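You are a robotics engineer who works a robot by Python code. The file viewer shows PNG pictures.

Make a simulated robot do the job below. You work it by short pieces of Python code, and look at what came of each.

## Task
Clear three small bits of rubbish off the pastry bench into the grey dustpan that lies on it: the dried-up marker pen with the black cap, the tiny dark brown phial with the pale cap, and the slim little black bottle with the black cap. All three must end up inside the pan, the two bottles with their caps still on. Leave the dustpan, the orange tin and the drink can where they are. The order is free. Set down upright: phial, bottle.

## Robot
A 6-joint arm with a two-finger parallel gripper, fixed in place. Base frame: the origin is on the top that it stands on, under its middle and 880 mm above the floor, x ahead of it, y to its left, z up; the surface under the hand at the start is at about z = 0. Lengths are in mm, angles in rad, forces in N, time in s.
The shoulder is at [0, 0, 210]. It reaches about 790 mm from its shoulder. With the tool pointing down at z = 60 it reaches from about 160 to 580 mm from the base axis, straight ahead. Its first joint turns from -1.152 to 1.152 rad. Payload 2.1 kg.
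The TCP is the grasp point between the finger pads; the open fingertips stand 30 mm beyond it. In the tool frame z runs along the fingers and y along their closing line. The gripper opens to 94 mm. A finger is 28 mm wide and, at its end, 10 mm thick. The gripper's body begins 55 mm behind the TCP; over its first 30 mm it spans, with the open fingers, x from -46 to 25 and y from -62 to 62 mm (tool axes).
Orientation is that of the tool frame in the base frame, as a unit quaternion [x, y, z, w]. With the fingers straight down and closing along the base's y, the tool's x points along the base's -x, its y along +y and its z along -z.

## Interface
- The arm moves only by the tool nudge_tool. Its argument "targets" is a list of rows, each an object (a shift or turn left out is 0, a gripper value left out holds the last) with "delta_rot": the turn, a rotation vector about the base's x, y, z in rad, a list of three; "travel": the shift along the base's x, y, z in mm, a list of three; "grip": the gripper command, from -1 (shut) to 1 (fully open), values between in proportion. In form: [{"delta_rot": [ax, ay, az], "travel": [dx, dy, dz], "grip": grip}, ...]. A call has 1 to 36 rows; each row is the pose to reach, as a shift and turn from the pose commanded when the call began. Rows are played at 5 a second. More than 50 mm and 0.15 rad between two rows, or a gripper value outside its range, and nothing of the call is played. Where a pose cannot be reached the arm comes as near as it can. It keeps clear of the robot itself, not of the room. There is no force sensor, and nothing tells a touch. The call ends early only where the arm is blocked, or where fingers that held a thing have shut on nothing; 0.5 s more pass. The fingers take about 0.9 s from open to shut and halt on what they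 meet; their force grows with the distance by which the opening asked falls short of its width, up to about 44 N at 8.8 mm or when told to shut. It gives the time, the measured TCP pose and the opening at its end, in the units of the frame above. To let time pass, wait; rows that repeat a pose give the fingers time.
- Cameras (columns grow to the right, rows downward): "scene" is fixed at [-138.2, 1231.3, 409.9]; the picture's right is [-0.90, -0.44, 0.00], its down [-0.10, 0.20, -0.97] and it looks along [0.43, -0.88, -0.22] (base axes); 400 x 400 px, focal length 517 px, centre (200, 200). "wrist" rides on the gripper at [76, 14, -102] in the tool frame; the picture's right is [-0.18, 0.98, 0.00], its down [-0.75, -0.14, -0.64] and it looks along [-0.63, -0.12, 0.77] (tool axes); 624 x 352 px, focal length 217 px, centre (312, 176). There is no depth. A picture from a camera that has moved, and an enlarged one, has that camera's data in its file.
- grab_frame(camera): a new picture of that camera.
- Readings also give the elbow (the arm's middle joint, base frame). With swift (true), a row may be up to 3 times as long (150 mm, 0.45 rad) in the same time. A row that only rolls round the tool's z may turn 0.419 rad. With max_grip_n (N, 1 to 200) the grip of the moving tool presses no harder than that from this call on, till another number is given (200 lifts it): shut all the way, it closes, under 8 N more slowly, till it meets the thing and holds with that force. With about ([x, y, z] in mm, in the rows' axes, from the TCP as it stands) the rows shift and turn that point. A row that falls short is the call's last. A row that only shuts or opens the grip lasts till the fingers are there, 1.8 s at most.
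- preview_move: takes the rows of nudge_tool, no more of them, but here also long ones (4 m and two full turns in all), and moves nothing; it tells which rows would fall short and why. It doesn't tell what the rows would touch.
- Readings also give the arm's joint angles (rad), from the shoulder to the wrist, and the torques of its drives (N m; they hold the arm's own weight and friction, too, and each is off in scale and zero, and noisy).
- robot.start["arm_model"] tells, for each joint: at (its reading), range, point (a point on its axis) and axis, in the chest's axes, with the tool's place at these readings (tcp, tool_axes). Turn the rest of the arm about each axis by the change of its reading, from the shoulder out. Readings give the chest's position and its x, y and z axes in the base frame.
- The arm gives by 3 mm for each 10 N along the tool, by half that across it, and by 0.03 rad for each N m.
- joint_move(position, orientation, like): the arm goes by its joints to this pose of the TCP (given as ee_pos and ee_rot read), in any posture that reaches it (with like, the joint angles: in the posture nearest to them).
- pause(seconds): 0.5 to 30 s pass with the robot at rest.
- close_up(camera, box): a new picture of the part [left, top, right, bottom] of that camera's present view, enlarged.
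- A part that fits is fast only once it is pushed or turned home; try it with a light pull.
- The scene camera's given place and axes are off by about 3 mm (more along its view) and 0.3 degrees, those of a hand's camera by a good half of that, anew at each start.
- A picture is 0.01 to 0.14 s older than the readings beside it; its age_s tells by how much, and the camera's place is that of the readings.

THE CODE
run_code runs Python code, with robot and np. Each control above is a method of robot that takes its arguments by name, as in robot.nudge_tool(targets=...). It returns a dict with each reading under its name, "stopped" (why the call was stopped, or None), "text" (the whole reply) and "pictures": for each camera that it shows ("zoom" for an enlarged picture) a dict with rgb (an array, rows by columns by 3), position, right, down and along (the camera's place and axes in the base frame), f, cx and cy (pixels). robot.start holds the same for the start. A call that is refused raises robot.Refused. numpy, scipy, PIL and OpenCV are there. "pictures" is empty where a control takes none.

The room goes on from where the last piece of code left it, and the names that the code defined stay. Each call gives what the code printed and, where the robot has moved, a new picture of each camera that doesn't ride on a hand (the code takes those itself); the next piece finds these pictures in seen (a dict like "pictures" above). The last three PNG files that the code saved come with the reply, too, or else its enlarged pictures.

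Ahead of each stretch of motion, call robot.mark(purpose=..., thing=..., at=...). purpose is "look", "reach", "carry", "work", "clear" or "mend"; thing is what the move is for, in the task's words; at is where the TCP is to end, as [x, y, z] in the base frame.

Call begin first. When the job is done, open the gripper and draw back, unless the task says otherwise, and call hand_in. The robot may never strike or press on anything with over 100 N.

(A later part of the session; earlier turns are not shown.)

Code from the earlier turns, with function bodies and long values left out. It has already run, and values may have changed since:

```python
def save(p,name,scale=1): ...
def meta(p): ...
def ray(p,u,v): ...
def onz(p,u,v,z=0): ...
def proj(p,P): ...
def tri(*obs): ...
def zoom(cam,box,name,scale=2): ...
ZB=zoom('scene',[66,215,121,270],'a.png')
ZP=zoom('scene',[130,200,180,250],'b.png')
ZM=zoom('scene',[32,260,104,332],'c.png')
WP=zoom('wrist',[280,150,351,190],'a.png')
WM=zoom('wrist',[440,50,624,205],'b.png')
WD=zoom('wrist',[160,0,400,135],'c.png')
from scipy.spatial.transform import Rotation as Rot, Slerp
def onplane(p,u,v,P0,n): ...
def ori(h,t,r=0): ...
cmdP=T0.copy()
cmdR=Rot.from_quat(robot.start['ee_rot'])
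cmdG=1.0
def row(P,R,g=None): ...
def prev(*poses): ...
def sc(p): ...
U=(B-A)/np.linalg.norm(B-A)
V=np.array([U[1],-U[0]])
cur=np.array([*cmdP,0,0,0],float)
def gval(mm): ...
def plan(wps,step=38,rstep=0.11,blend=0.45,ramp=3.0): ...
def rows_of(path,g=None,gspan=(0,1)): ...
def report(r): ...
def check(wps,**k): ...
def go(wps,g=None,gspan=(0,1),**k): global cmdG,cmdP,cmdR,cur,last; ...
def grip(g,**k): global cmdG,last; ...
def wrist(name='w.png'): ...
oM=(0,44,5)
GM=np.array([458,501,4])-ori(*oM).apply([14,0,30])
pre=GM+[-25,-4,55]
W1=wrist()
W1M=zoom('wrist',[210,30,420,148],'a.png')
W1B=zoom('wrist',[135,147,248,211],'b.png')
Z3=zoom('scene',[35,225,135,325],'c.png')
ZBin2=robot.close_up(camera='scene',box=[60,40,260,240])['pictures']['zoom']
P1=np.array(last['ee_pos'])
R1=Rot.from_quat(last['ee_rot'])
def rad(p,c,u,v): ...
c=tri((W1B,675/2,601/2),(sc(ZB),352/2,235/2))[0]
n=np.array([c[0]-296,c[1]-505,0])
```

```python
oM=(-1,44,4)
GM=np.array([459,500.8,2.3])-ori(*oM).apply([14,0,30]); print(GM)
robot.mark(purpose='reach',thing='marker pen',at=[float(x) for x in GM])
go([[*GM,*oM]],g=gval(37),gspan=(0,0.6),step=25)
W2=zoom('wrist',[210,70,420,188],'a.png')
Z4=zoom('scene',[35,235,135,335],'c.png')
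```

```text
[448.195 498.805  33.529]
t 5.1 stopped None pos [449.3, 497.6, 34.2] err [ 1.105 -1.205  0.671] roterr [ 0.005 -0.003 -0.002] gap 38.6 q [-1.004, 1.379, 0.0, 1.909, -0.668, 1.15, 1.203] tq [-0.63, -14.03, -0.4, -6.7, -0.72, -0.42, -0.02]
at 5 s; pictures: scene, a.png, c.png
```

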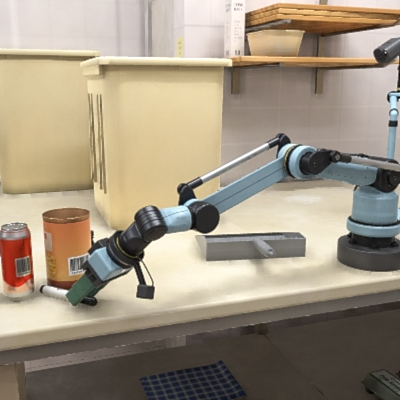

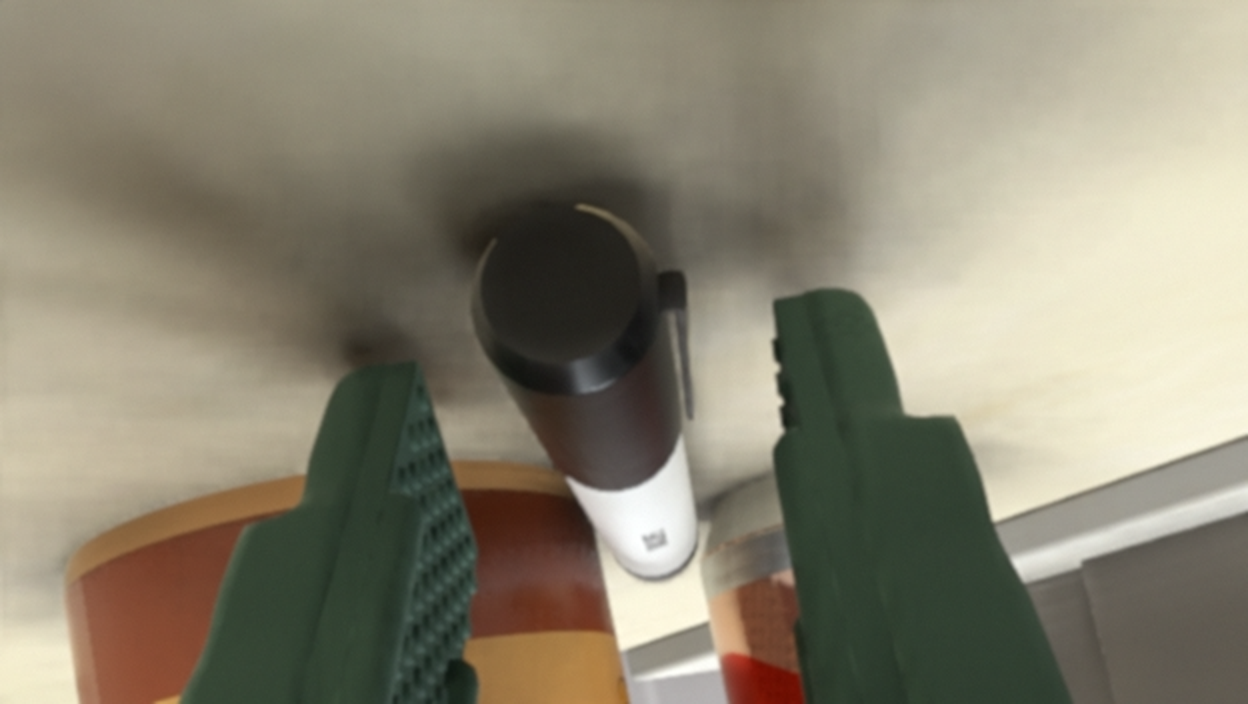

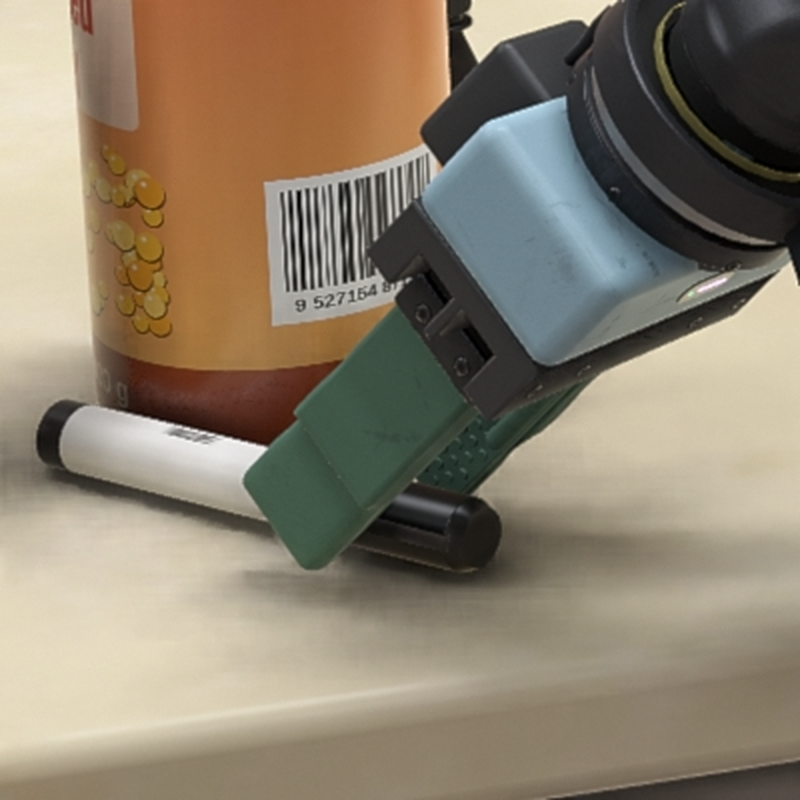

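```python
grip(-1,max_grip_n=22)
W2=zoom('wrist',[210,70,420,188],'a.png')
Z4=zoom('scene',[35,235,135,335],'c.png')
O=np.array([149.3,41.3])
def pan(u,v,z=0): return np.array([*(O+u*U+v*V),z])
def uv(P): return np.array([(P[:2]-O)@U,(P[:2]-O)@V,P[2]])
for px in [(435,72),(518,157),(593,230),(660,303),(724,372),(785,435),(770,3),(841,92),(906,174),(966,251),(728,605),(155,74)]:
    print(px,uv(onz(WD,px[0]/2,px[1]/2,3)))
```

```text
t 6.7 stopped None pos [449.2, 497.7, 34.1] err [ 1.005 -1.105  0.571] roterr [ 0.005 -0.003 -0.002] gap 19.2 q [-1.004, 1.379, 0.0, 1.909, -0.668, 1.15, 1.203] tq [-0.18, -14.05, -0.47, -6.59, -0.67, -0.41, -0.03]
(435, 72) [ 62.22  108.167   3.   ]
(518, 157) [ 92.733 107.736   3.   ]
(593, 230) [121.84  106.474   3.   ]
(660, 303) [151.233 107.042   3.   ]
(724, 372) [181.284 107.452   3.   ]
(785, 435) [211.372 107.192   3.   ]
(770, 3) [121.843  24.597   3.   ]
(841, 92) [151.9    24.162   3.   ]
(906, 174) [181.784  23.823   3.   ]
(966, 251) [211.84   23.721   3.   ]
(728, 605) [241.805 169.471   3.   ]
(155, 74) [  3.113 168.816   3.   ]
at 7 s; pictures: scene, a.png, c.png
```

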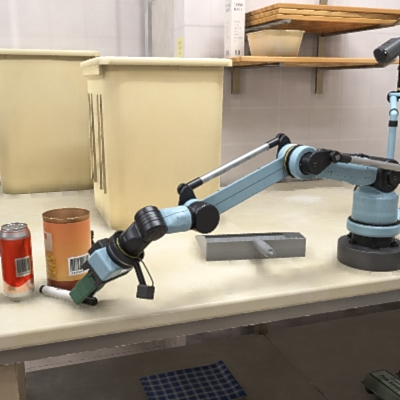

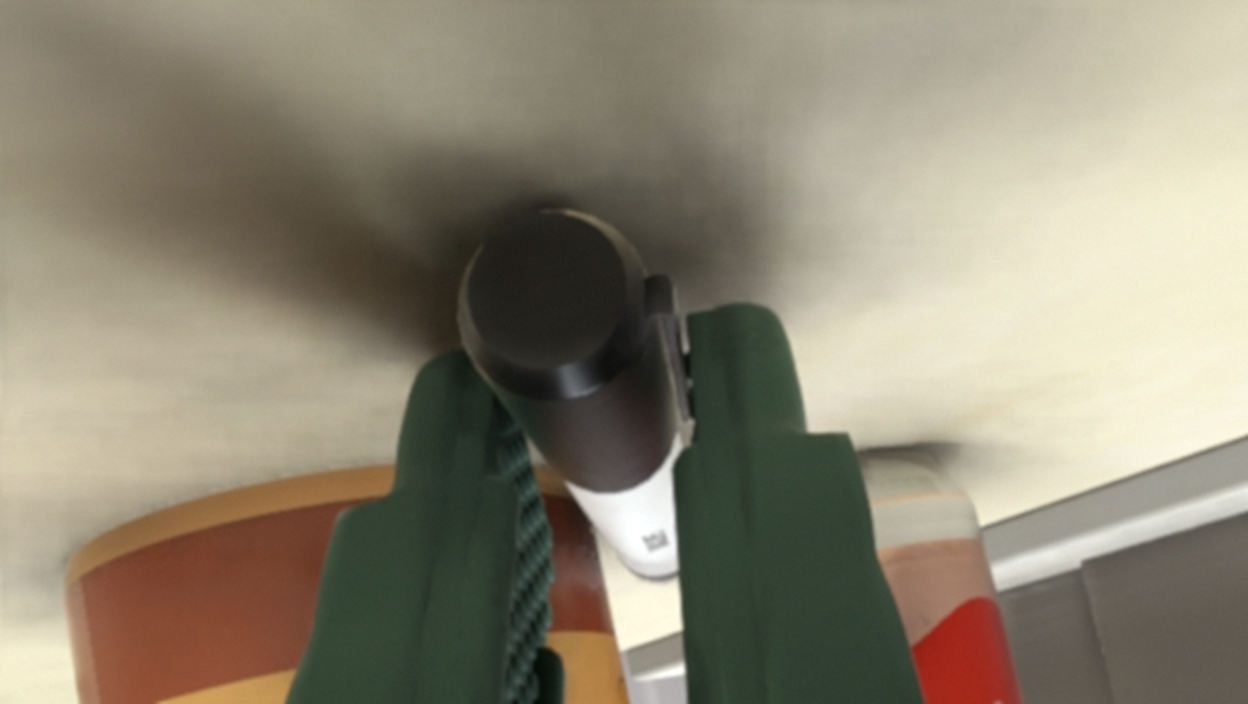

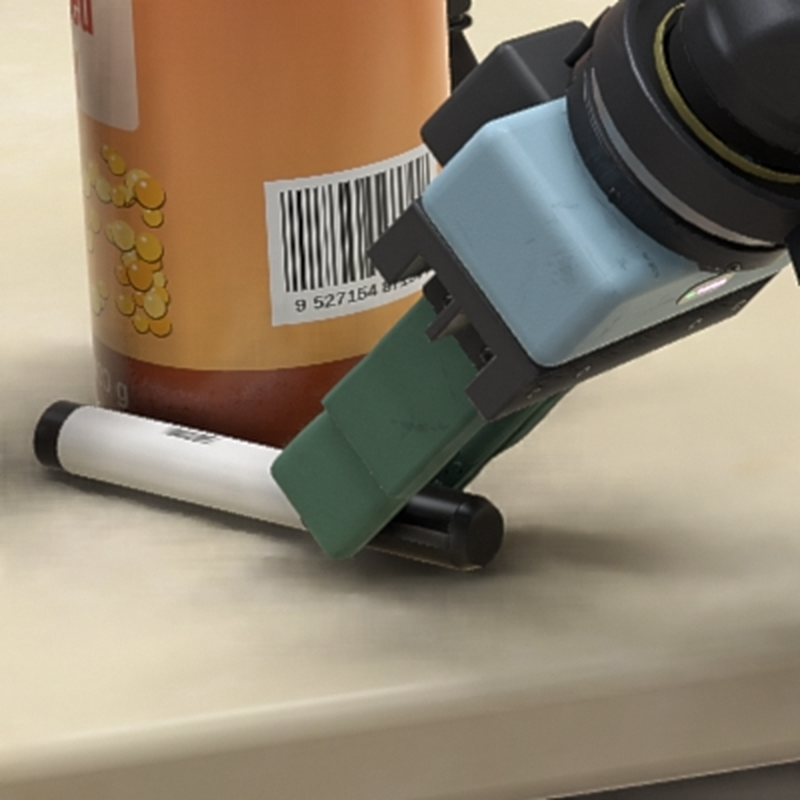

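```python
oP=(64,44,4)
PM=pan(92,92,2.3+5)-ori(*oP).apply([14,0,30]); print(PM)
wps=[[418,504,75,*oM],[385,496,115,*oM],[340,410,150,4,44,4],[350,120,160,40,44,4],[PM[0]+8,PM[1]+3,115,62,44,4],[PM[0],PM[1],75,*oP]]
path=check(wps+[[*PM,*oP]],step=42)
for p in path:
    R=ori(*p[3:]); tail=p[:3]+(R*cmdR.inv()).apply(np.array([565,495,9])-cmdP); mid=p[:3]+(R*cmdR.inv()).apply(np.array([460,499,9])-cmdP)
    dt=min(np.linalg.norm((mid+(tail-mid)*t)[:2]-[540.4,440]) for t in np.linspace(0,1,20))-47-9
    w=p[:3]-R.apply([0,0,196])
    print(p.round(0),'tin clr',round(dt,1),'wr',np.hypot(*w[:2]).round(0),np.degrees(np.arctan2(w[1],w[0])).round(0))
```

```text
[274.23    5.691  38.529]
20 would fall short: row 19, 20 (row 19: joint 3 at its end (1 is at the shoulder); short by 8.0 mm and 0.0 rad; no clear posture reaches the last pose from here; it does with the tool turned by [-0.227, 0.122, 0.017] rad about the base axes)
[444. 499.  39.  -1.  44.   4.] tin clr 0.5 wr 580.0 58.0
[432. 502.  56.  -1.  44.   4.] tin clr 2.0 wr 576.0 59.0
[412. 502.  83.  -1.  44.   4.] tin clr 3.4 wr 566.0 61.0
[386. 490. 112.  -1.  44.   4.] tin clr 4.2 wr 543.0 63.0
[366. 460. 130.   1.  44.   4.] tin clr 5.0 wr 503.0 63.0
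[352. 423. 141.   4.  44.   4.] tin clr 16.8 wr 459.0 62.0
[346. 383. 148.   8.  44.   4.] tin clr 33.2 wr 414.0 59.0
[344. 343. 151.  13.  44.   4.] tin clr 54.4 wr 371.0 55.0
[344. 302. 154.  17.  44.   4.] tin clr 78.7 wr 332.0 49.0
[345. 261. 155.  23.  44.   4.] tin clr 105.4 wr 299.0 42.0
[346. 220. 156.  28.  44.   4.] tin clr 134.2 wr 273.0 33.0
[345. 179. 156.  33.  44.   4.] tin clr 165.2 wr 255.0 22.0
[341. 138. 154.  39.  44.   4.] tin clr 198.0 wr 245.0 11.0
[332.  99. 148.  45.  44.   4.] tin clr 232.4 wr 242.0 -1.0
[316.  65. 138.  51.  44.   4.] tin clr 266.3 wr 243.0 -11.0
[297.  34. 124.  57.  44.   4.] tin clr 300.7 wr 247.0 -20.0
[279.   8. 100.  63.  44.   4.] tin clr 332.3 wr 255.0 -28.0
[274.   6.  66.  64.  44.   4.] tin clr 336.9 wr 254.0 -28.0
[274.   6.  45.  64.  44.   4.] tin clr 337.0 wr 254.0 -28.0
[274.   6.  39.  64.  44.   4.] tin clr 337.0 wr 254.0 -28.0
at 7 s; pictures: scene
```

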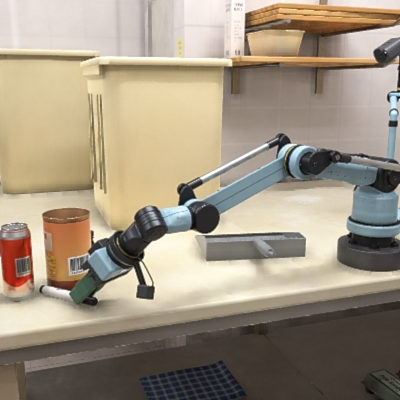

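```python
def ok(P,o):
    P=np.array(P,float)
    return 'every row' in prev(([400,300,200],ori(10,35,0)),(P+[0,0,100],ori(*o)),(P,ori(*o)))['text']
for h in (64,72,80,88):
    print('marker',h,[(u,v) for u,v in [(80,100),(92,92),(100,100),(110,100),(115,105),(100,115),(120,115),(60,130),(80,130)] if ok(pan(u,v,2)-ori(h,44,4).apply([14,0,30]),(h,44,4))])
for t in (28,33):
  for h in (-45,-20,0,20,40):
    print('bottle',t,h,[u for u in (60,90,120,140,160,180,200) if ok(pan(u,138,25)-ori(h,t,0).apply([0,0,15]),(h,t,0))])
for t in (22,24,26,28,30): print(t,ok(np.array([600,290.7,27])-ori(20,t,0).apply([0,0,15]),(20,t,0)))
```

```text
marker 64 []
marker 72 [(110, 100), (115, 105), (100, 115), (120, 115), (60, 130), (80, 130)]
marker 80 [(80, 100), (92, 92), (100, 100), (110, 100), (115, 105), (100, 115), (120, 115), (60, 130), (80, 130)]
marker 88 [(80, 100), (92, 92), (100, 100), (110, 100), (115, 105), (100, 115), (120, 115), (60, 130), (80, 130)]
bottle 28 -45 [60, 90, 120, 140, 160, 180, 200]
bottle 28 -20 [60, 90, 120, 140, 160, 180, 200]
bottle 28 0 [60, 90, 120, 140, 160, 180, 200]
bottle 28 20 [60, 90, 120, 140, 160, 180, 200]
bottle 28 40 [60, 90, 120, 140, 160, 180, 200]
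bottle 33 -45 [90, 120, 140, 160, 180, 200]
bottle 33 -20 [140, 160, 180, 200]
bottle 33 0 [140, 160, 180, 200]
bottle 33 20 [140, 160, 180, 200]
bottle 33 40 [60, 90, 120, 140, 160, 180, 200]
22 True
24 True
26 True
28 True
30 True
at 7 s; pictures: scene
```

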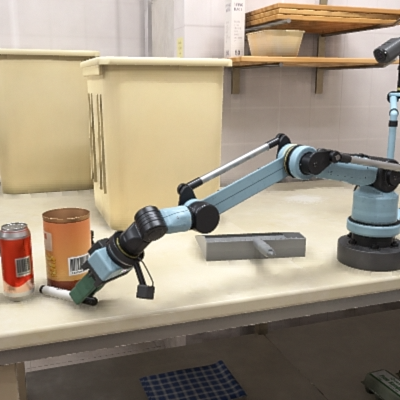

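```python
oP=(76,44,4)
PM=pan(102,108,2.3+5)-ori(*oP).apply([14,0,30]); print(PM)
wps=[[420,506,75,0,44,4],[385,498,115,6,44,4],[338,410,150,12,44,4],[355,120,160,46,44,4],[PM[0]+8,PM[1]+3,120,74,44,4],[PM[0],PM[1],70,*oP]]
path=check(wps+[[*PM,*oP]],step=42)
for p in path[:9]:
    R=ori(*p[3:]); tail=p[:3]+(R*cmdR.inv()).apply(np.array([565,495,9])-cmdP); mid=p[:3]+(R*cmdR.inv()).apply(np.array([460,499,9])-cmdP)
    dt=min(np.linalg.norm((mid+(tail-mid)*t)[:2]-[540.4,440]) for t in np.linspace(0,1,20))-47-9
    print(p.round(0),'tin clr',round(dt,1),'can',np.linalg.norm(tail[:2]-[593.5,527.6])-28.5)
robot.mark(purpose='carry',thing='marker pen',at=[float(x) for x in PM])
go(wps,step=42)
W3=wrist('a.png')
Z5=zoom('scene',[185,165,315,295],'c.png')
W3z=zoom('wrist',[210,70,420,188],'b.png')
```

```text
[293.731  -2.342  38.529]
21 every row is in reach
[444. 500.  39.  -1.  44.   4.] tin clr 1.0 can 16.499854370201604
[433. 503.  56.  -0.  44.   4.] tin clr 4.2 can 23.116364142568358
[413. 504.  83.   1.  44.   4.] tin clr 9.8 can 39.237792253566894
[387. 493. 111.   6.  44.   4.] tin clr 16.3 can 65.08158136068889
[366. 463. 129.   8.  44.   4.] tin clr 13.6 can 93.52608425854265
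[351. 427. 141.  11.  44.   4.] tin clr 18.8 can 121.8679293396678
[345. 387. 147.  15.  44.   4.] tin clr 29.4 can 146.67539157792598
[344. 347. 151.  20.  44.   4.] tin clr 46.6 can 171.36640712032846
[344. 306. 153.  24.  44.   4.] tin clr 68.8 can 196.99396856903533
t 11.1 stopped None pos [294.8, -1.7, 70.1] err [1.069 0.642 0.1  ] roterr [0.002 0.001 0.002] gap 19.2 q [0.468, 0.412, 0.0, 2.717, 0.749, 1.775, -1.684] tq [-0.7, -6.29, -0.43, -3.47, 0.63, 0.03, -0.01]
at 11 s; pictures: scene, a.png, c.png, b.png
```

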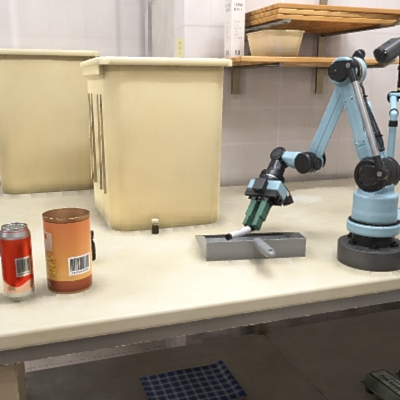

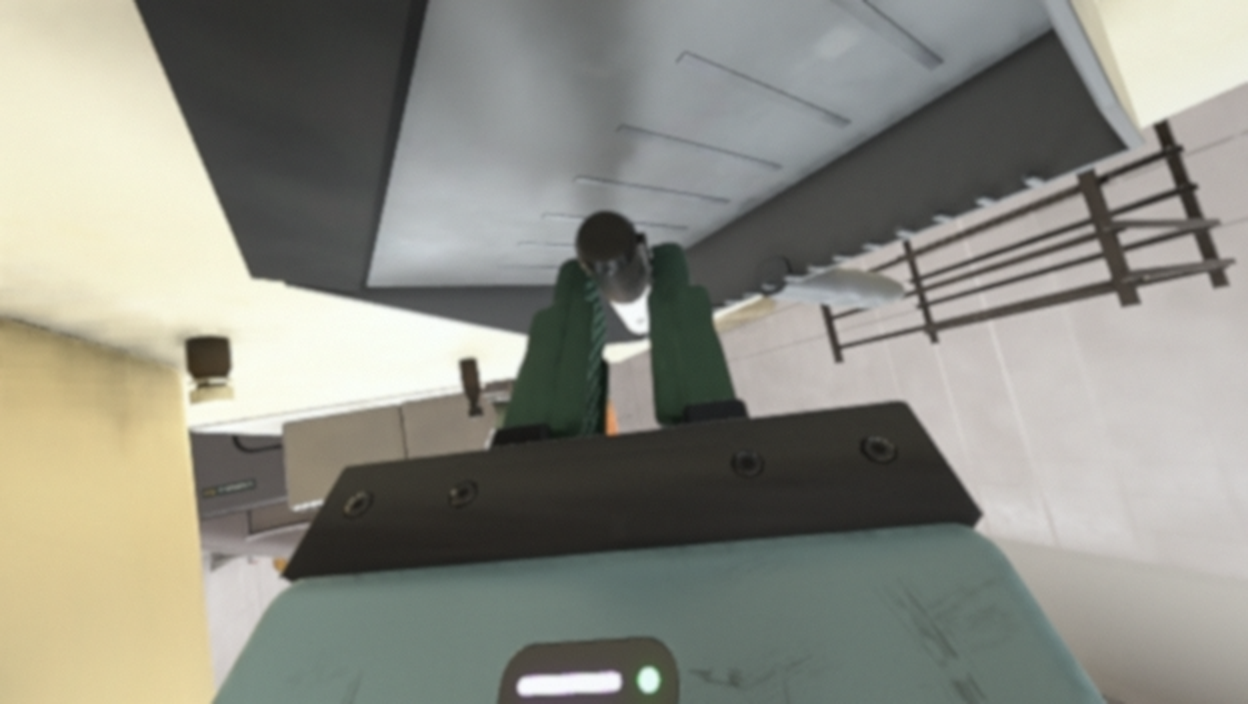

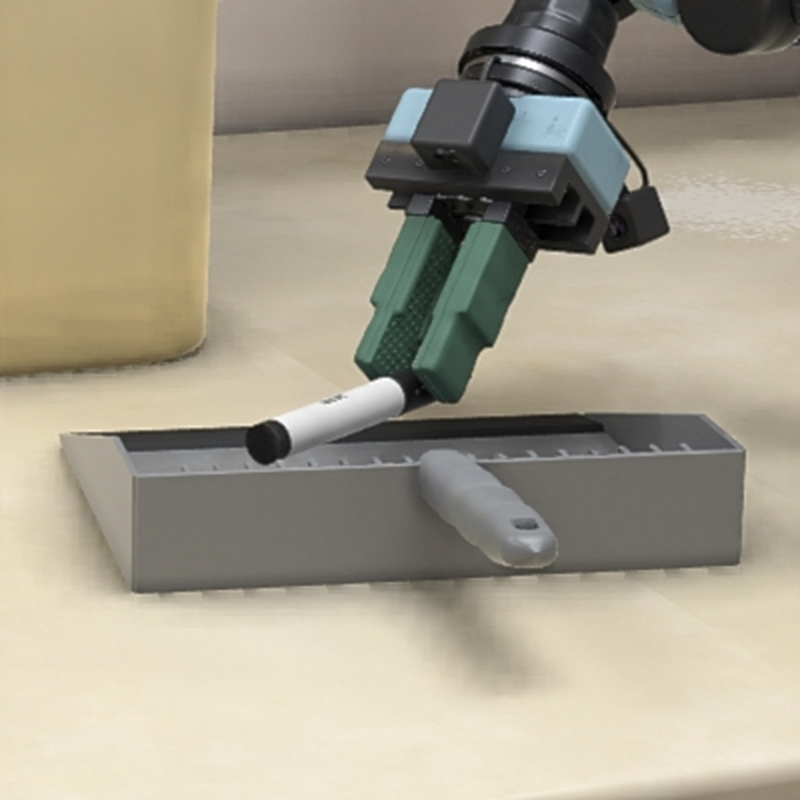

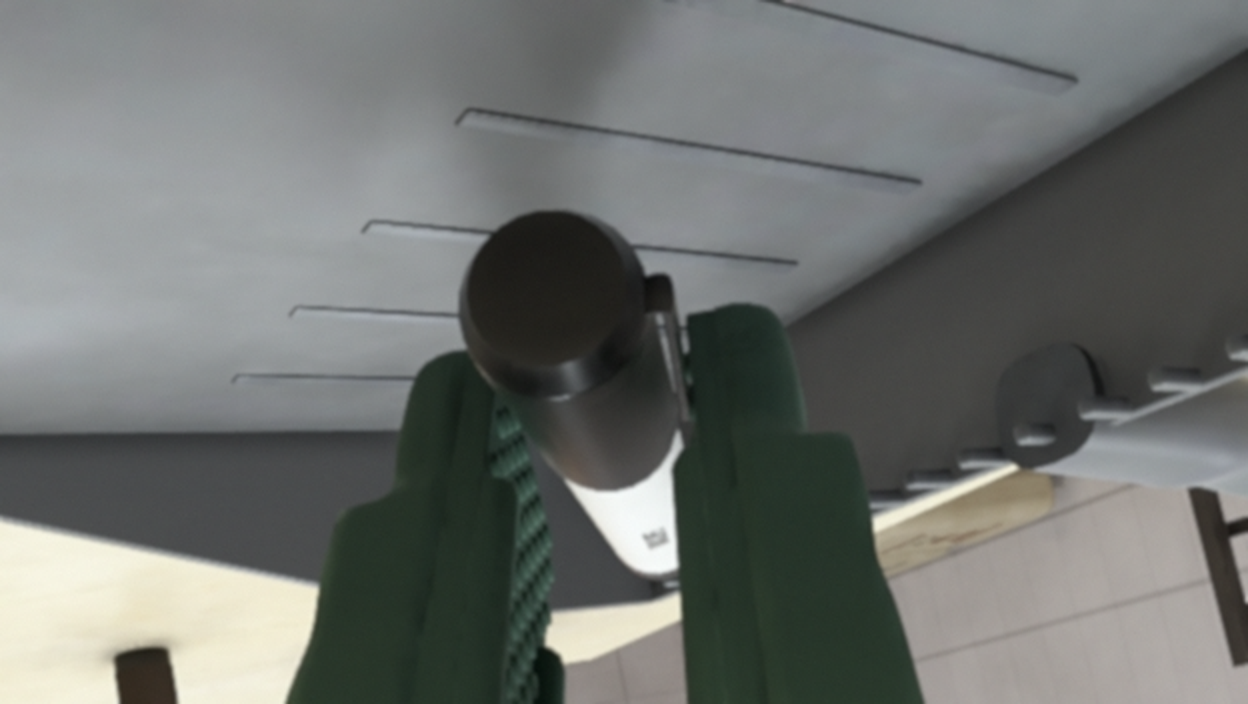

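```python
for a,b in [((518,157),(463,118)),((593,230),(366,228)),((660,303),(293,313)),((724,372),(233,380)),((770,3),(917,187)),((841,92),(794,266))]:
    X,res=tri((WD,a[0]/2,a[1]/2),(W3z,b[0]/2,b[1]/2)); print(uv(X),res)
print('floor corner',uv(tri((WD,728/2,605/2),(W3,367/2,287/2))[0]),'lip',uv(tri((WD,657/2,672/2),(W3,251/2,276/2))[0]))
W3P=zoom('wrist',[50,150,163,214],'a.png')
W3B=zoom('wrist',[0,130,394,352],'b.png')
save(ZBin2,'c.png',2)
```

```text
[ 98.686 111.713  16.221] [np.float64(8.479880178388058), np.float64(8.479880178388202)]
[126.336 111.063  15.225] [np.float64(8.397036122598408), np.float64(8.397036122598413)]
[154.126 111.21   14.74 ] [np.float64(7.505403169882647), np.float64(7.505403169882646)]
[182.899 111.286  13.894] [np.float64(6.752962609502078), np.float64(6.752962609501997)]
[120.816  23.781   6.236] [np.float64(1.2545350202356849), np.float64(1.2545350202355838)]
[150.853  23.377   5.806] [np.float64(1.102907569047922), np.float64(1.102907569047835)]
floor corner [240.683 167.714   6.251] lip [242.168 213.086   0.003]
at 11 s; pictures: a.png, b.png, c.png
```

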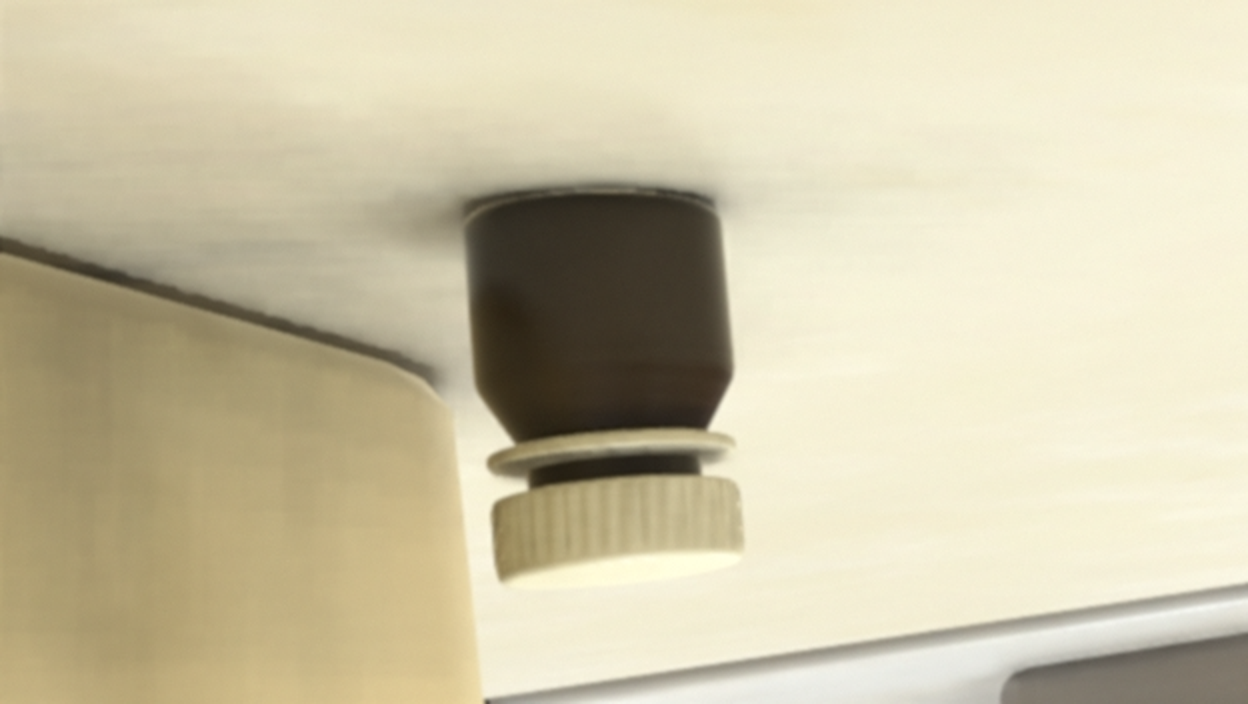

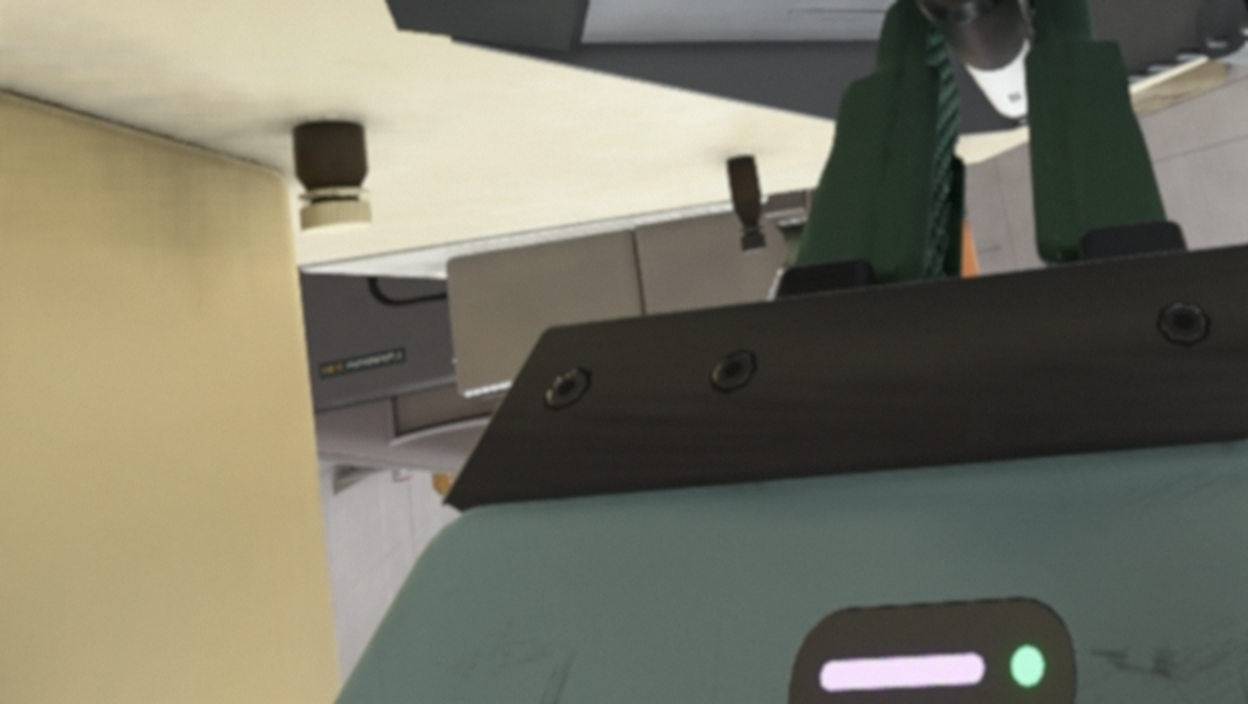

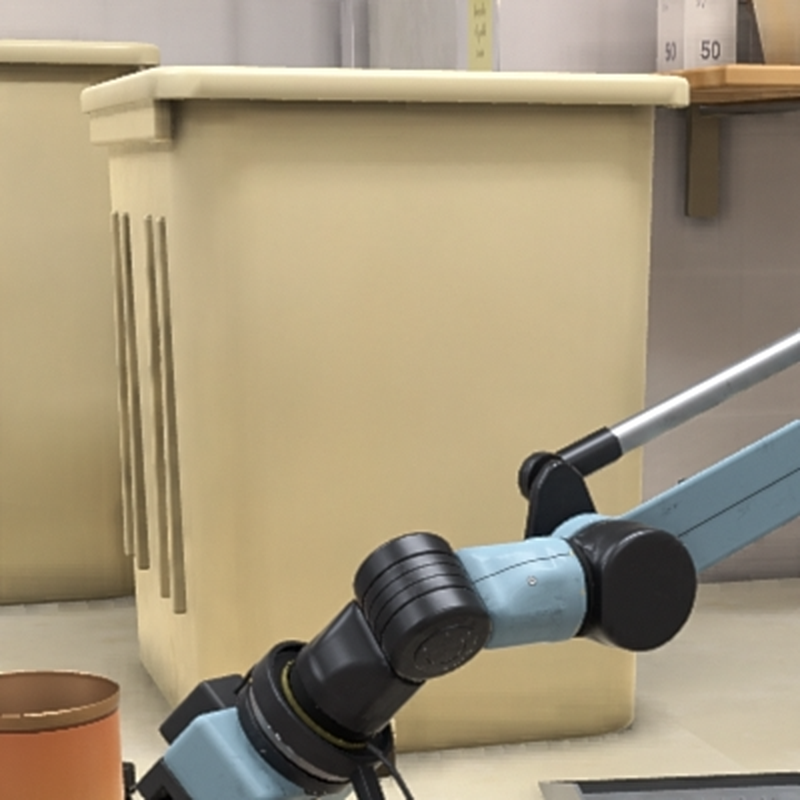

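```python
for a,b in [((593,230),(463,118)),((660,303),(366,228)),((724,372),(293,313)),((785,435),(233,380))]:
    X,res=tri((WD,a[0]/2,a[1]/2),(W3z,b[0]/2,b[1]/2)); print(uv(X),res)
print('back floor edge',[uv(onplane(W3z,u/2,v/2,pan(0,2.5),[*V,0])) for u,v in [(1246,50),(790,325)]])
print('side floor edge',[uv(onplane(W3z,u/2,v/2,pan(240.5,2.5),[*U,0])) for u,v in [(2,435),(395,431)]])
PH,res=tri((W3P,621/2,567/2),(WP,267.5,231.5),(sc(ZP),201,157)); print('phial',PH,res)
print(rad(W3P,PH,470/2,300/2),rad(W3P,PH,728/2,290/2),'cap',rad(W3P,PH,493/2,540/2),rad(W3P,PH,743/2,515/2))
n=np.r_[(PH-W3P['position'])[:2],0]
print('shoulder',onplane(W3P,605/2,380/2,PH,n),'ring',onplane(W3P,612/2,452/2,PH,n),'base',onplane(W3P,592/2,212/2,PH,n))
b0=np.array([564.1,-42.2,0]); bd=np.array([651.7-564.1,43.6+42.2,0]); bd/=np.linalg.norm(bd); bn=np.array([-bd[1],bd[0],0]); print(bd,bn,'phial off wall',(PH-b0)@bn,(PH-b0)@bd)
def bb(X): return np.array([(X-b0)@bd,(X-b0)@bn,X[2]])
print('base',[bb(onz(W3P,u/2,v/2)) for u,v in [(0,238),(380,350)]], bb(onz(W3B,0,45)))
print('silhouette',[bb(onplane(W3B,u/2,v/2,b0+bd*140,bd)) for u,v in [(290,185),(298,270),(315,420),(336,690)]])
print('lid',[bb(onplane(sc(ZBin2),u/2,v/2,b0+bn*45,bn)) for u,v in [(165,98),(685,105),(165,68)]])
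print('right edge',[bb(onplane(sc(ZBin2),u/2,v/2,b0-bn*15,bn)) for u,v in [(635,715),(654,110)]])
```

```text
[121.903 106.118   5.094] [np.float64(0.11826105248020223), np.float64(0.11826105248016543)]
[151.189 106.711   5.507] [np.float64(0.2491780315708197), np.float64(0.2491780315707908)]
[180.939 106.943   5.707] [np.float64(0.08924613591546027), np.float64(0.08924613591553943)]
[211.007 106.961   5.472] [np.float64(0.33405813202267814), np.float64(0.33405813202263196)]
back floor edge [array([74.845,  2.5  ,  6.347]), array([173.297,   2.5  ,   6.233])]
side floor edge [array([240.5  , 141.538,   5.609]), array([240.5  ,  60.944,   5.145])]
phial [576.448  32.575  41.442] [np.float64(0.35206418806557793), np.float64(0.4572573683548509), np.float64(0.21242317568115973)]
-9.777191463590398 11.060697158388367 cap -9.467019758467545 10.58297492709749
shoulder [576.337  32.811  20.136] ring [576.307  32.873  28.304] base [576.291  32.908   0.863]
[0.714 0.7   0.   ] [-0.7    0.714  0.   ] phial off wall 44.77977623590044 61.144035095085286
base [array([53.828,  1.63 ,  0.   ]), array([122.813,   2.166,   0.   ])] [-4.161 -0.725  0.   ]
silhouette [array([140.   ,   2.7  ,   6.681]), array([140.   ,   3.18 ,  46.597]), array([140.   ,   4.961, 114.609]), array([140.   ,   4.871, 227.994])]
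lid [array([192.733,  45.   , 457.373]), array([-160.847,   45.   ,  456.953]), array([191.985,  45.   , 475.653])]
right edge [array([-151.111,  -15.   ,   11.155]), array([-161.469,  -15.   ,  455.328])]
at 11 s; pictures: none, as the robot has not moved
```

```python
PM[2]=40.0
robot.mark(purpose='carry',thing='marker pen',at=[float(x) for x in PM])
go([[*PM,*oP]],step=22)
W4=zoom('wrist',[210,70,420,188],'a.png')
assert last['stopped'] is None and abs(last['ee_pos'][2]-40)<2
robot.mark(purpose='clear',thing='marker pen',at=[float(PM[0]),float(PM[1]),110.])
grip(gval(40))
W4b=zoom('wrist',[210,70,420,188],'b.png')
```

```text
t 12.5 stopped None pos [293.8, -2.1, 40.4] err [0.069 0.242 0.4  ] roterr [0.002 0.001 0.002] gap 19.2 q [0.471, 0.565, 0.0, 2.862, 0.749, 1.777, -1.686] tq [-0.62, -6.18, -0.45, -2.66, 0.71, -0.01, 0.0]
t 13.3 stopped None pos [293.9, -2.0, 40.3] err [0.169 0.342 0.3  ] roterr [0.002 0.001 0.002] gap 40.2 q [0.469, 0.565, 0.0, 2.862, 0.749, 1.777, -1.686] tq [-0.18, -6.6, -0.41, -2.81, 0.69, 0.11, -0.03]
at 13 s; pictures: scene, a.png, b.png
```

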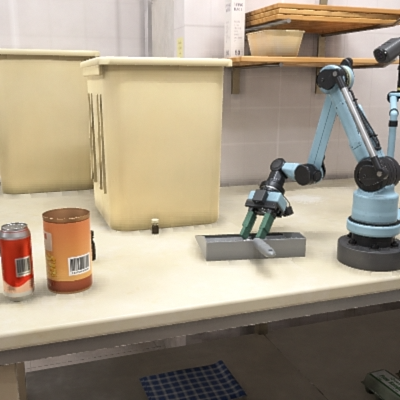

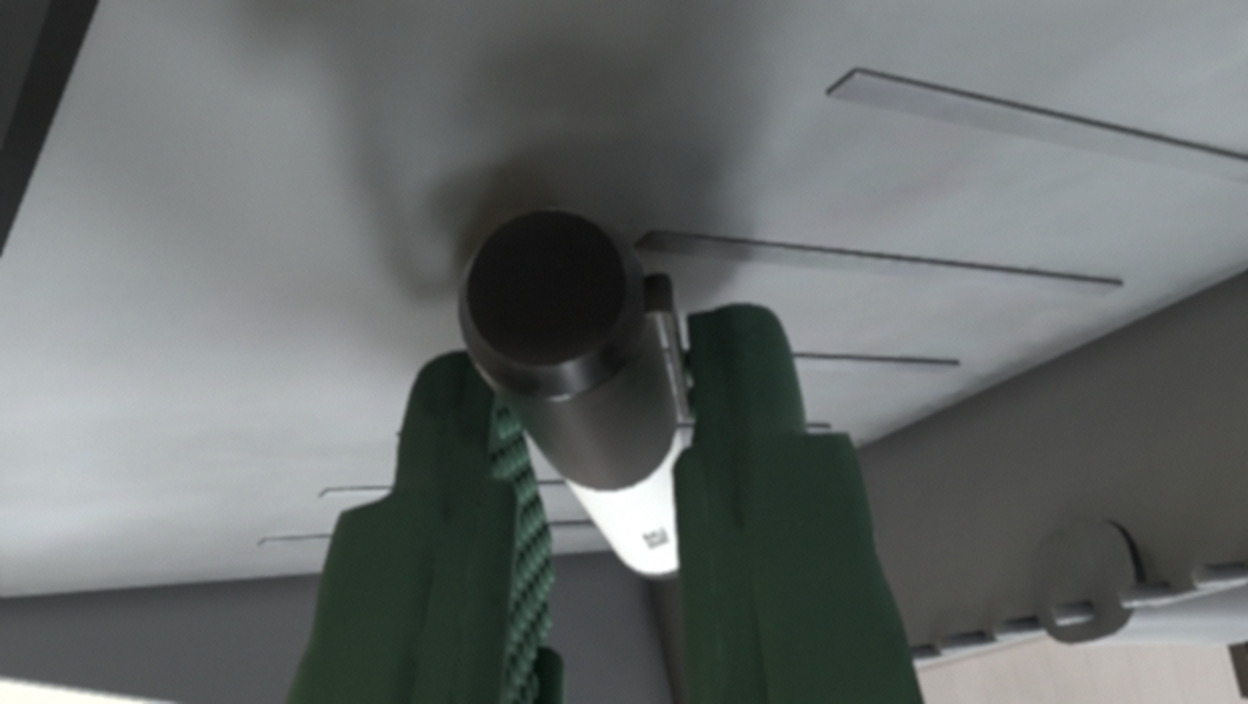

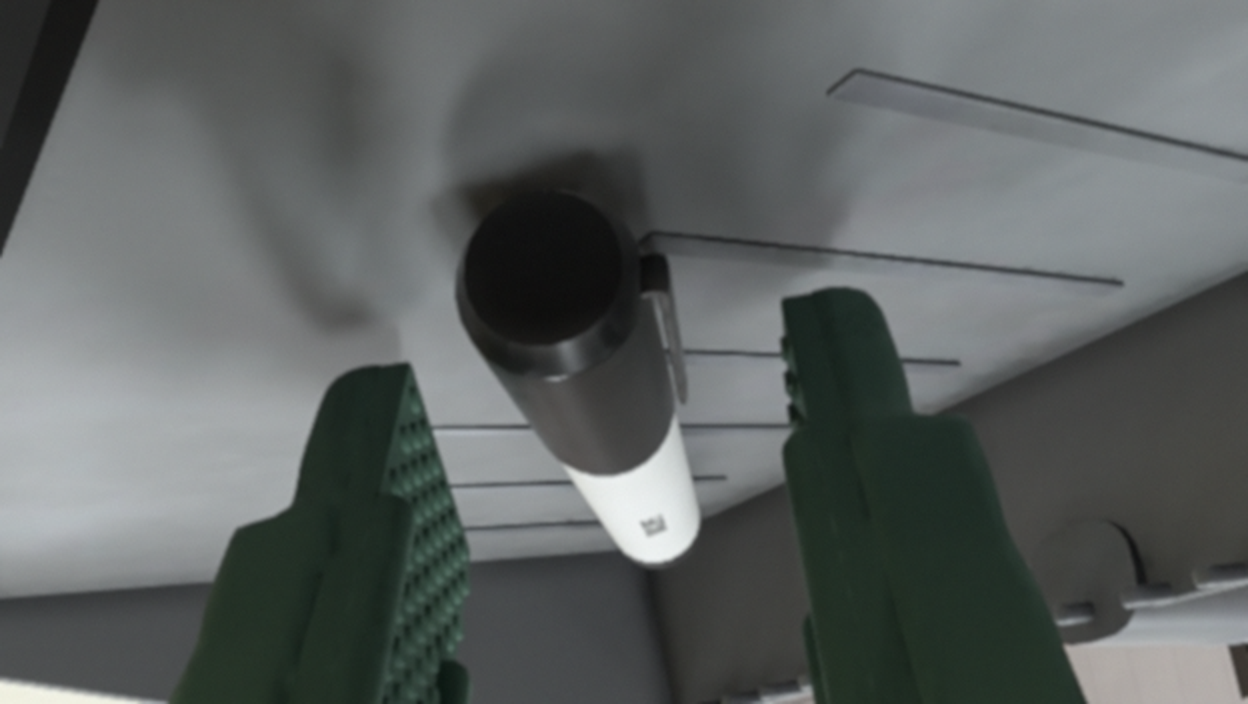

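```python
oH=(-28,25,0)
fw=lambda h: np.array([np.cos(np.radians(h)),np.sin(np.radians(h)),0])
GH=np.array([576.6,32.4,37.3])-7*fw(oH[0]); print(GH)
preH=GH-ori(*oH).apply([0,0,58])
wps=[[PM[0]+3,PM[1]+2,115,72,43,4],[430,60,140,10,30,1],[*preH,*oH]]
path=check(wps+[[*GH,*oH]],step=42,rstep=0.135)
body=np.array([[x,y,z] for x,y,z in [(-46,20,-55),(-46,-20,-55),(-25,62,-55),(-25,-62,-55),(25,-62,-55),(25,62,-55),(-14,-32,30),(-14,32,30),(14,-32,30),(-35,-35,-196),(-35,35,-196),(100,14,-107)]])
print([round(min(bb(p[:3]+x)[1] for x in ori(*p[3:]).apply(body))) for p in path])
robot.mark(purpose='reach',thing='phial',at=[float(x) for x in GH])
go(wps,g=gval(46),gspan=(0.4,0.7),step=42,rstep=0.135)
W5=wrist('a.png'); W5z=zoom('wrist',[210,70,420,188],'b.png')
Z6=zoom('scene',[120,150,220,250],'c.png')
print(proj(W5z,PH)*2,proj(W5z,[*PH[:2],0])*2)
```

```text
[570.419  35.686  37.3  ]
19 every row is in reach
[120, 122, 126, 132, 131, 131, 129, 125, 121, 117, 112, 105, 95, 79, 63, 45, 28, 20, 17]
t 17.3 stopped None pos [550.8, 47.1, 89.4] err [ 2.023 -0.094 -0.466] roterr [ 0.001 -0.    -0.002] gap 44.6 q [-0.178, 0.749, 0.0, 2.103, -0.281, 1.232, 0.717] tq [-0.06, -11.7, -0.3, -5.96, -0.28, -0.44, -0.03]
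[606.755 361.939] [585.145 136.725]
at 17 s; pictures: scene, a.png, b.png, c.png
```

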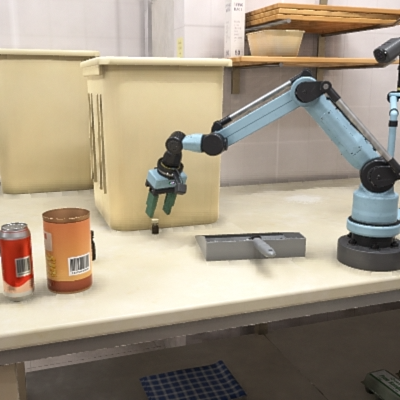

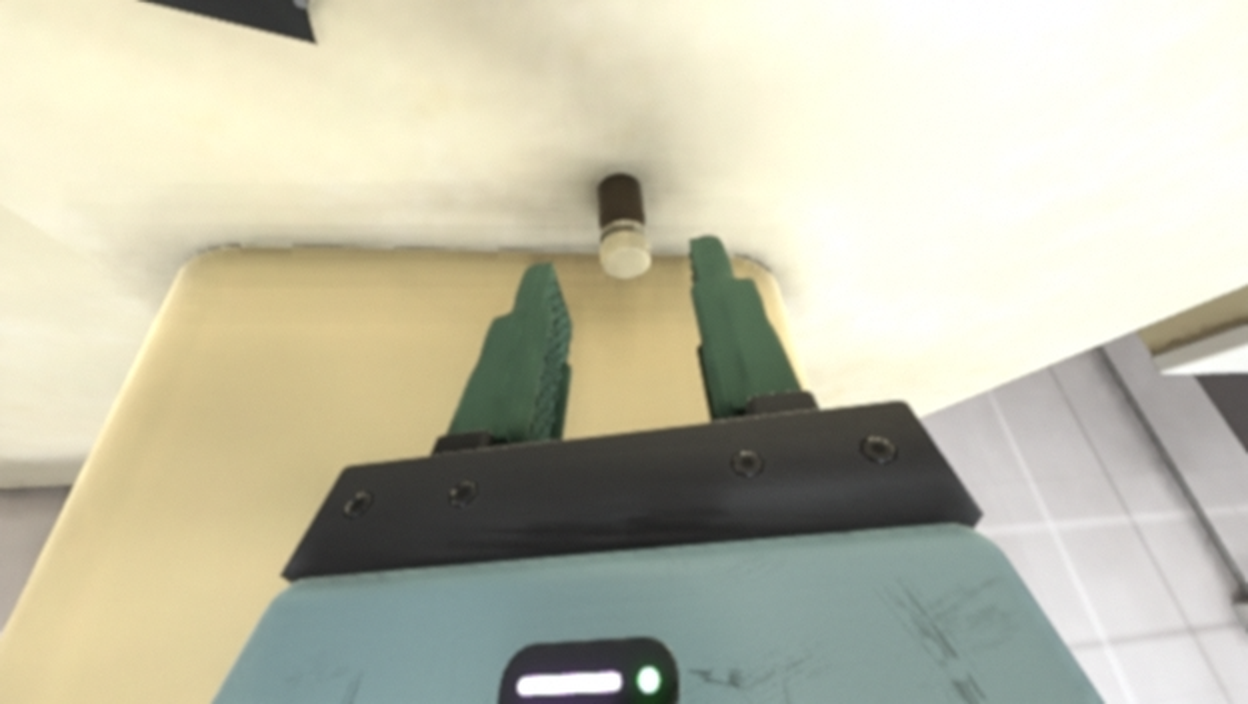

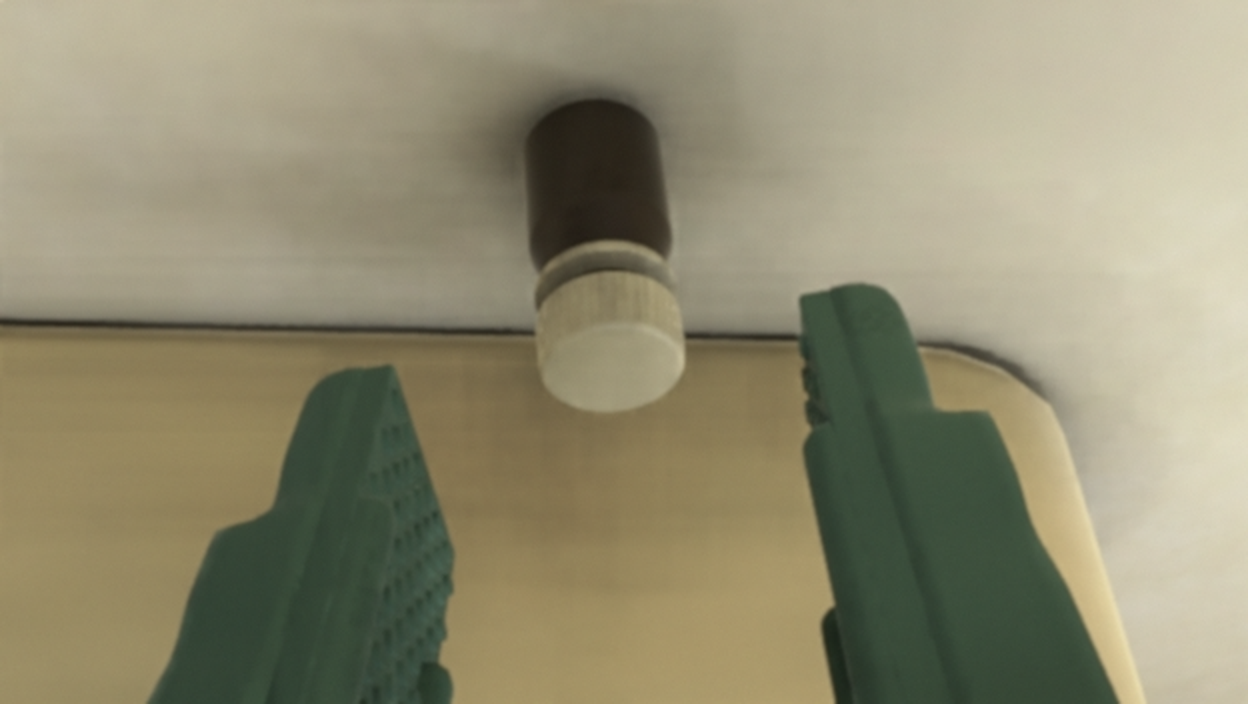

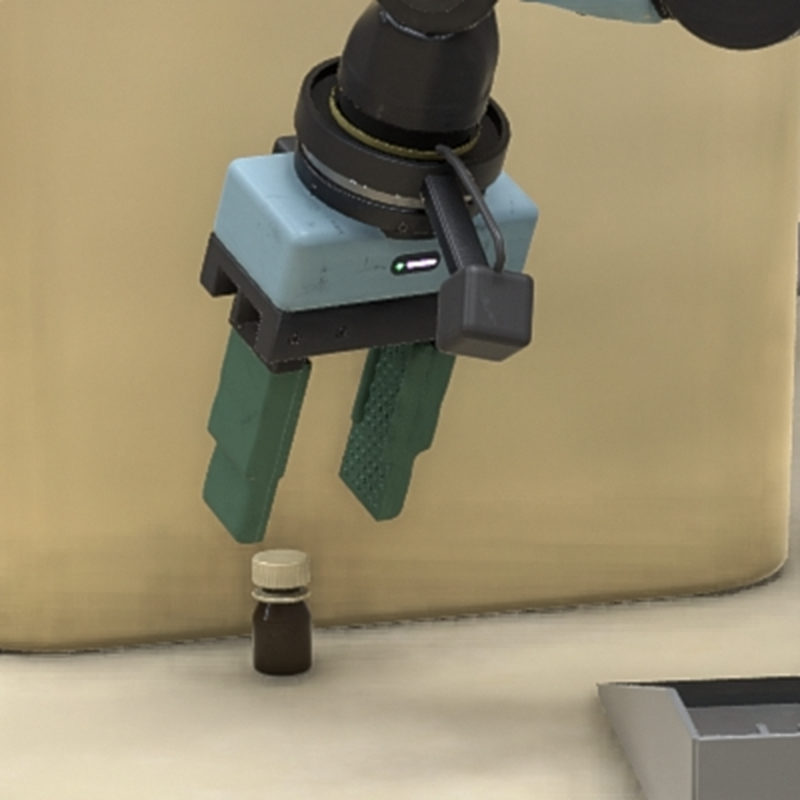

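```python
GH2=GH-[1.2,-0.2,0]
go([[*GH2,*oH]],g=gval(38),gspan=(0,0.6),step=25)
W6=zoom('wrist',[210,90,420,208],'b.png')
Z6=zoom('scene',[120,170,200,250],'c.png')
```

```text
t 18.8 stopped None pos [570.8, 36.0, 37.8] err [1.581 0.114 0.5  ] roterr [ 0.001 -0.002 -0.001] gap 38.4 q [-0.148, 0.923, 0.0, 2.197, -0.271, 1.222, 0.686] tq [-0.2, -11.93, -0.43, -5.91, -0.29, -0.44, -0.07]
at 19 s; pictures: scene, b.png, c.png
```

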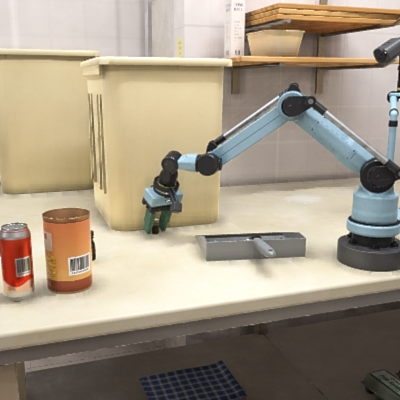

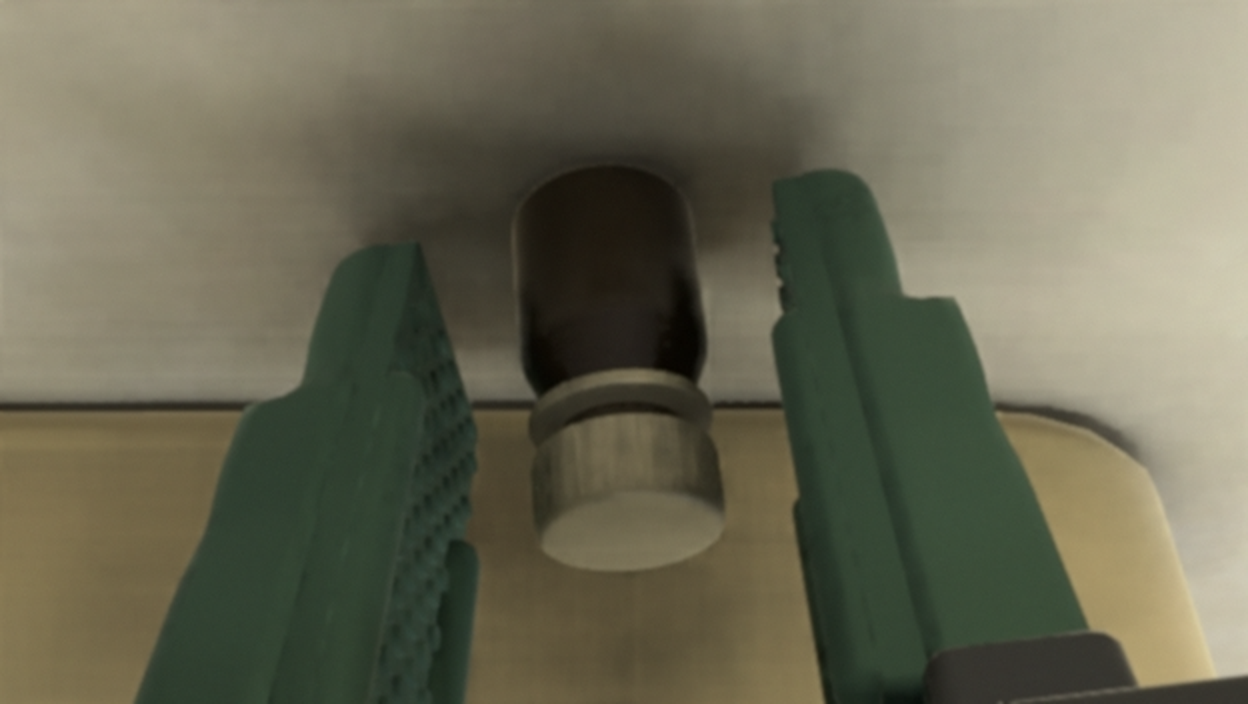

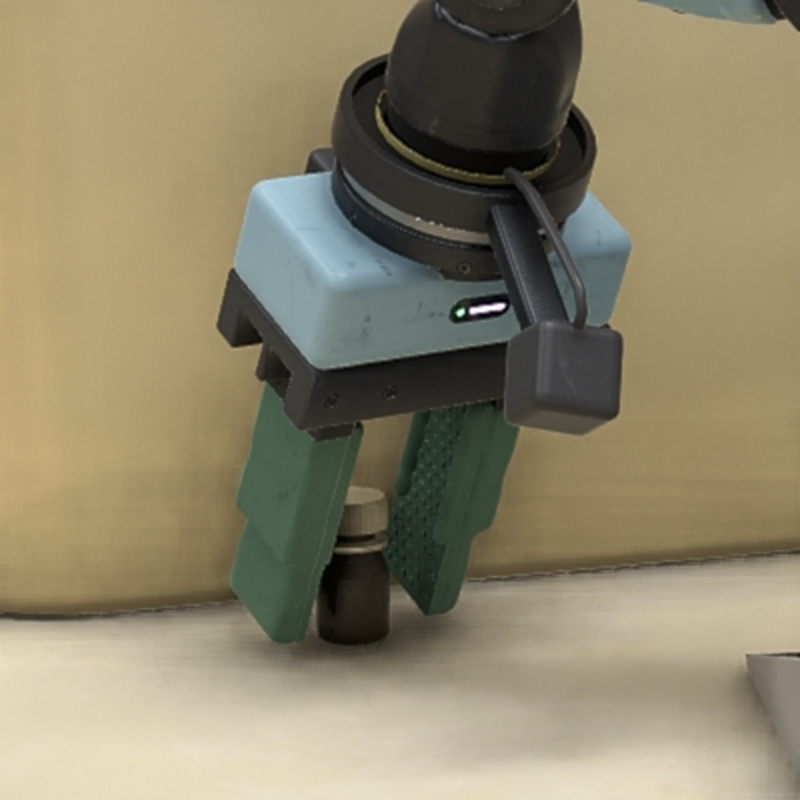

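```python
grip(-1,max_grip_n=15)
zH=last['ee_pos'][2]
W6b=zoom('wrist',[210,90,420,208],'b.png')
```

```text
t 20.7 stopped None pos [570.8, 36.0, 37.7] err [1.581 0.114 0.4  ] roterr [ 0.001 -0.002 -0.001] gap 21.9 q [-0.148, 0.923, 0.0, 2.197, -0.271, 1.222, 0.686] tq [-0.33, -11.9, -0.33, -6.02, -0.32, -0.43, -0.04]
at 21 s; pictures: scene, b.png
```

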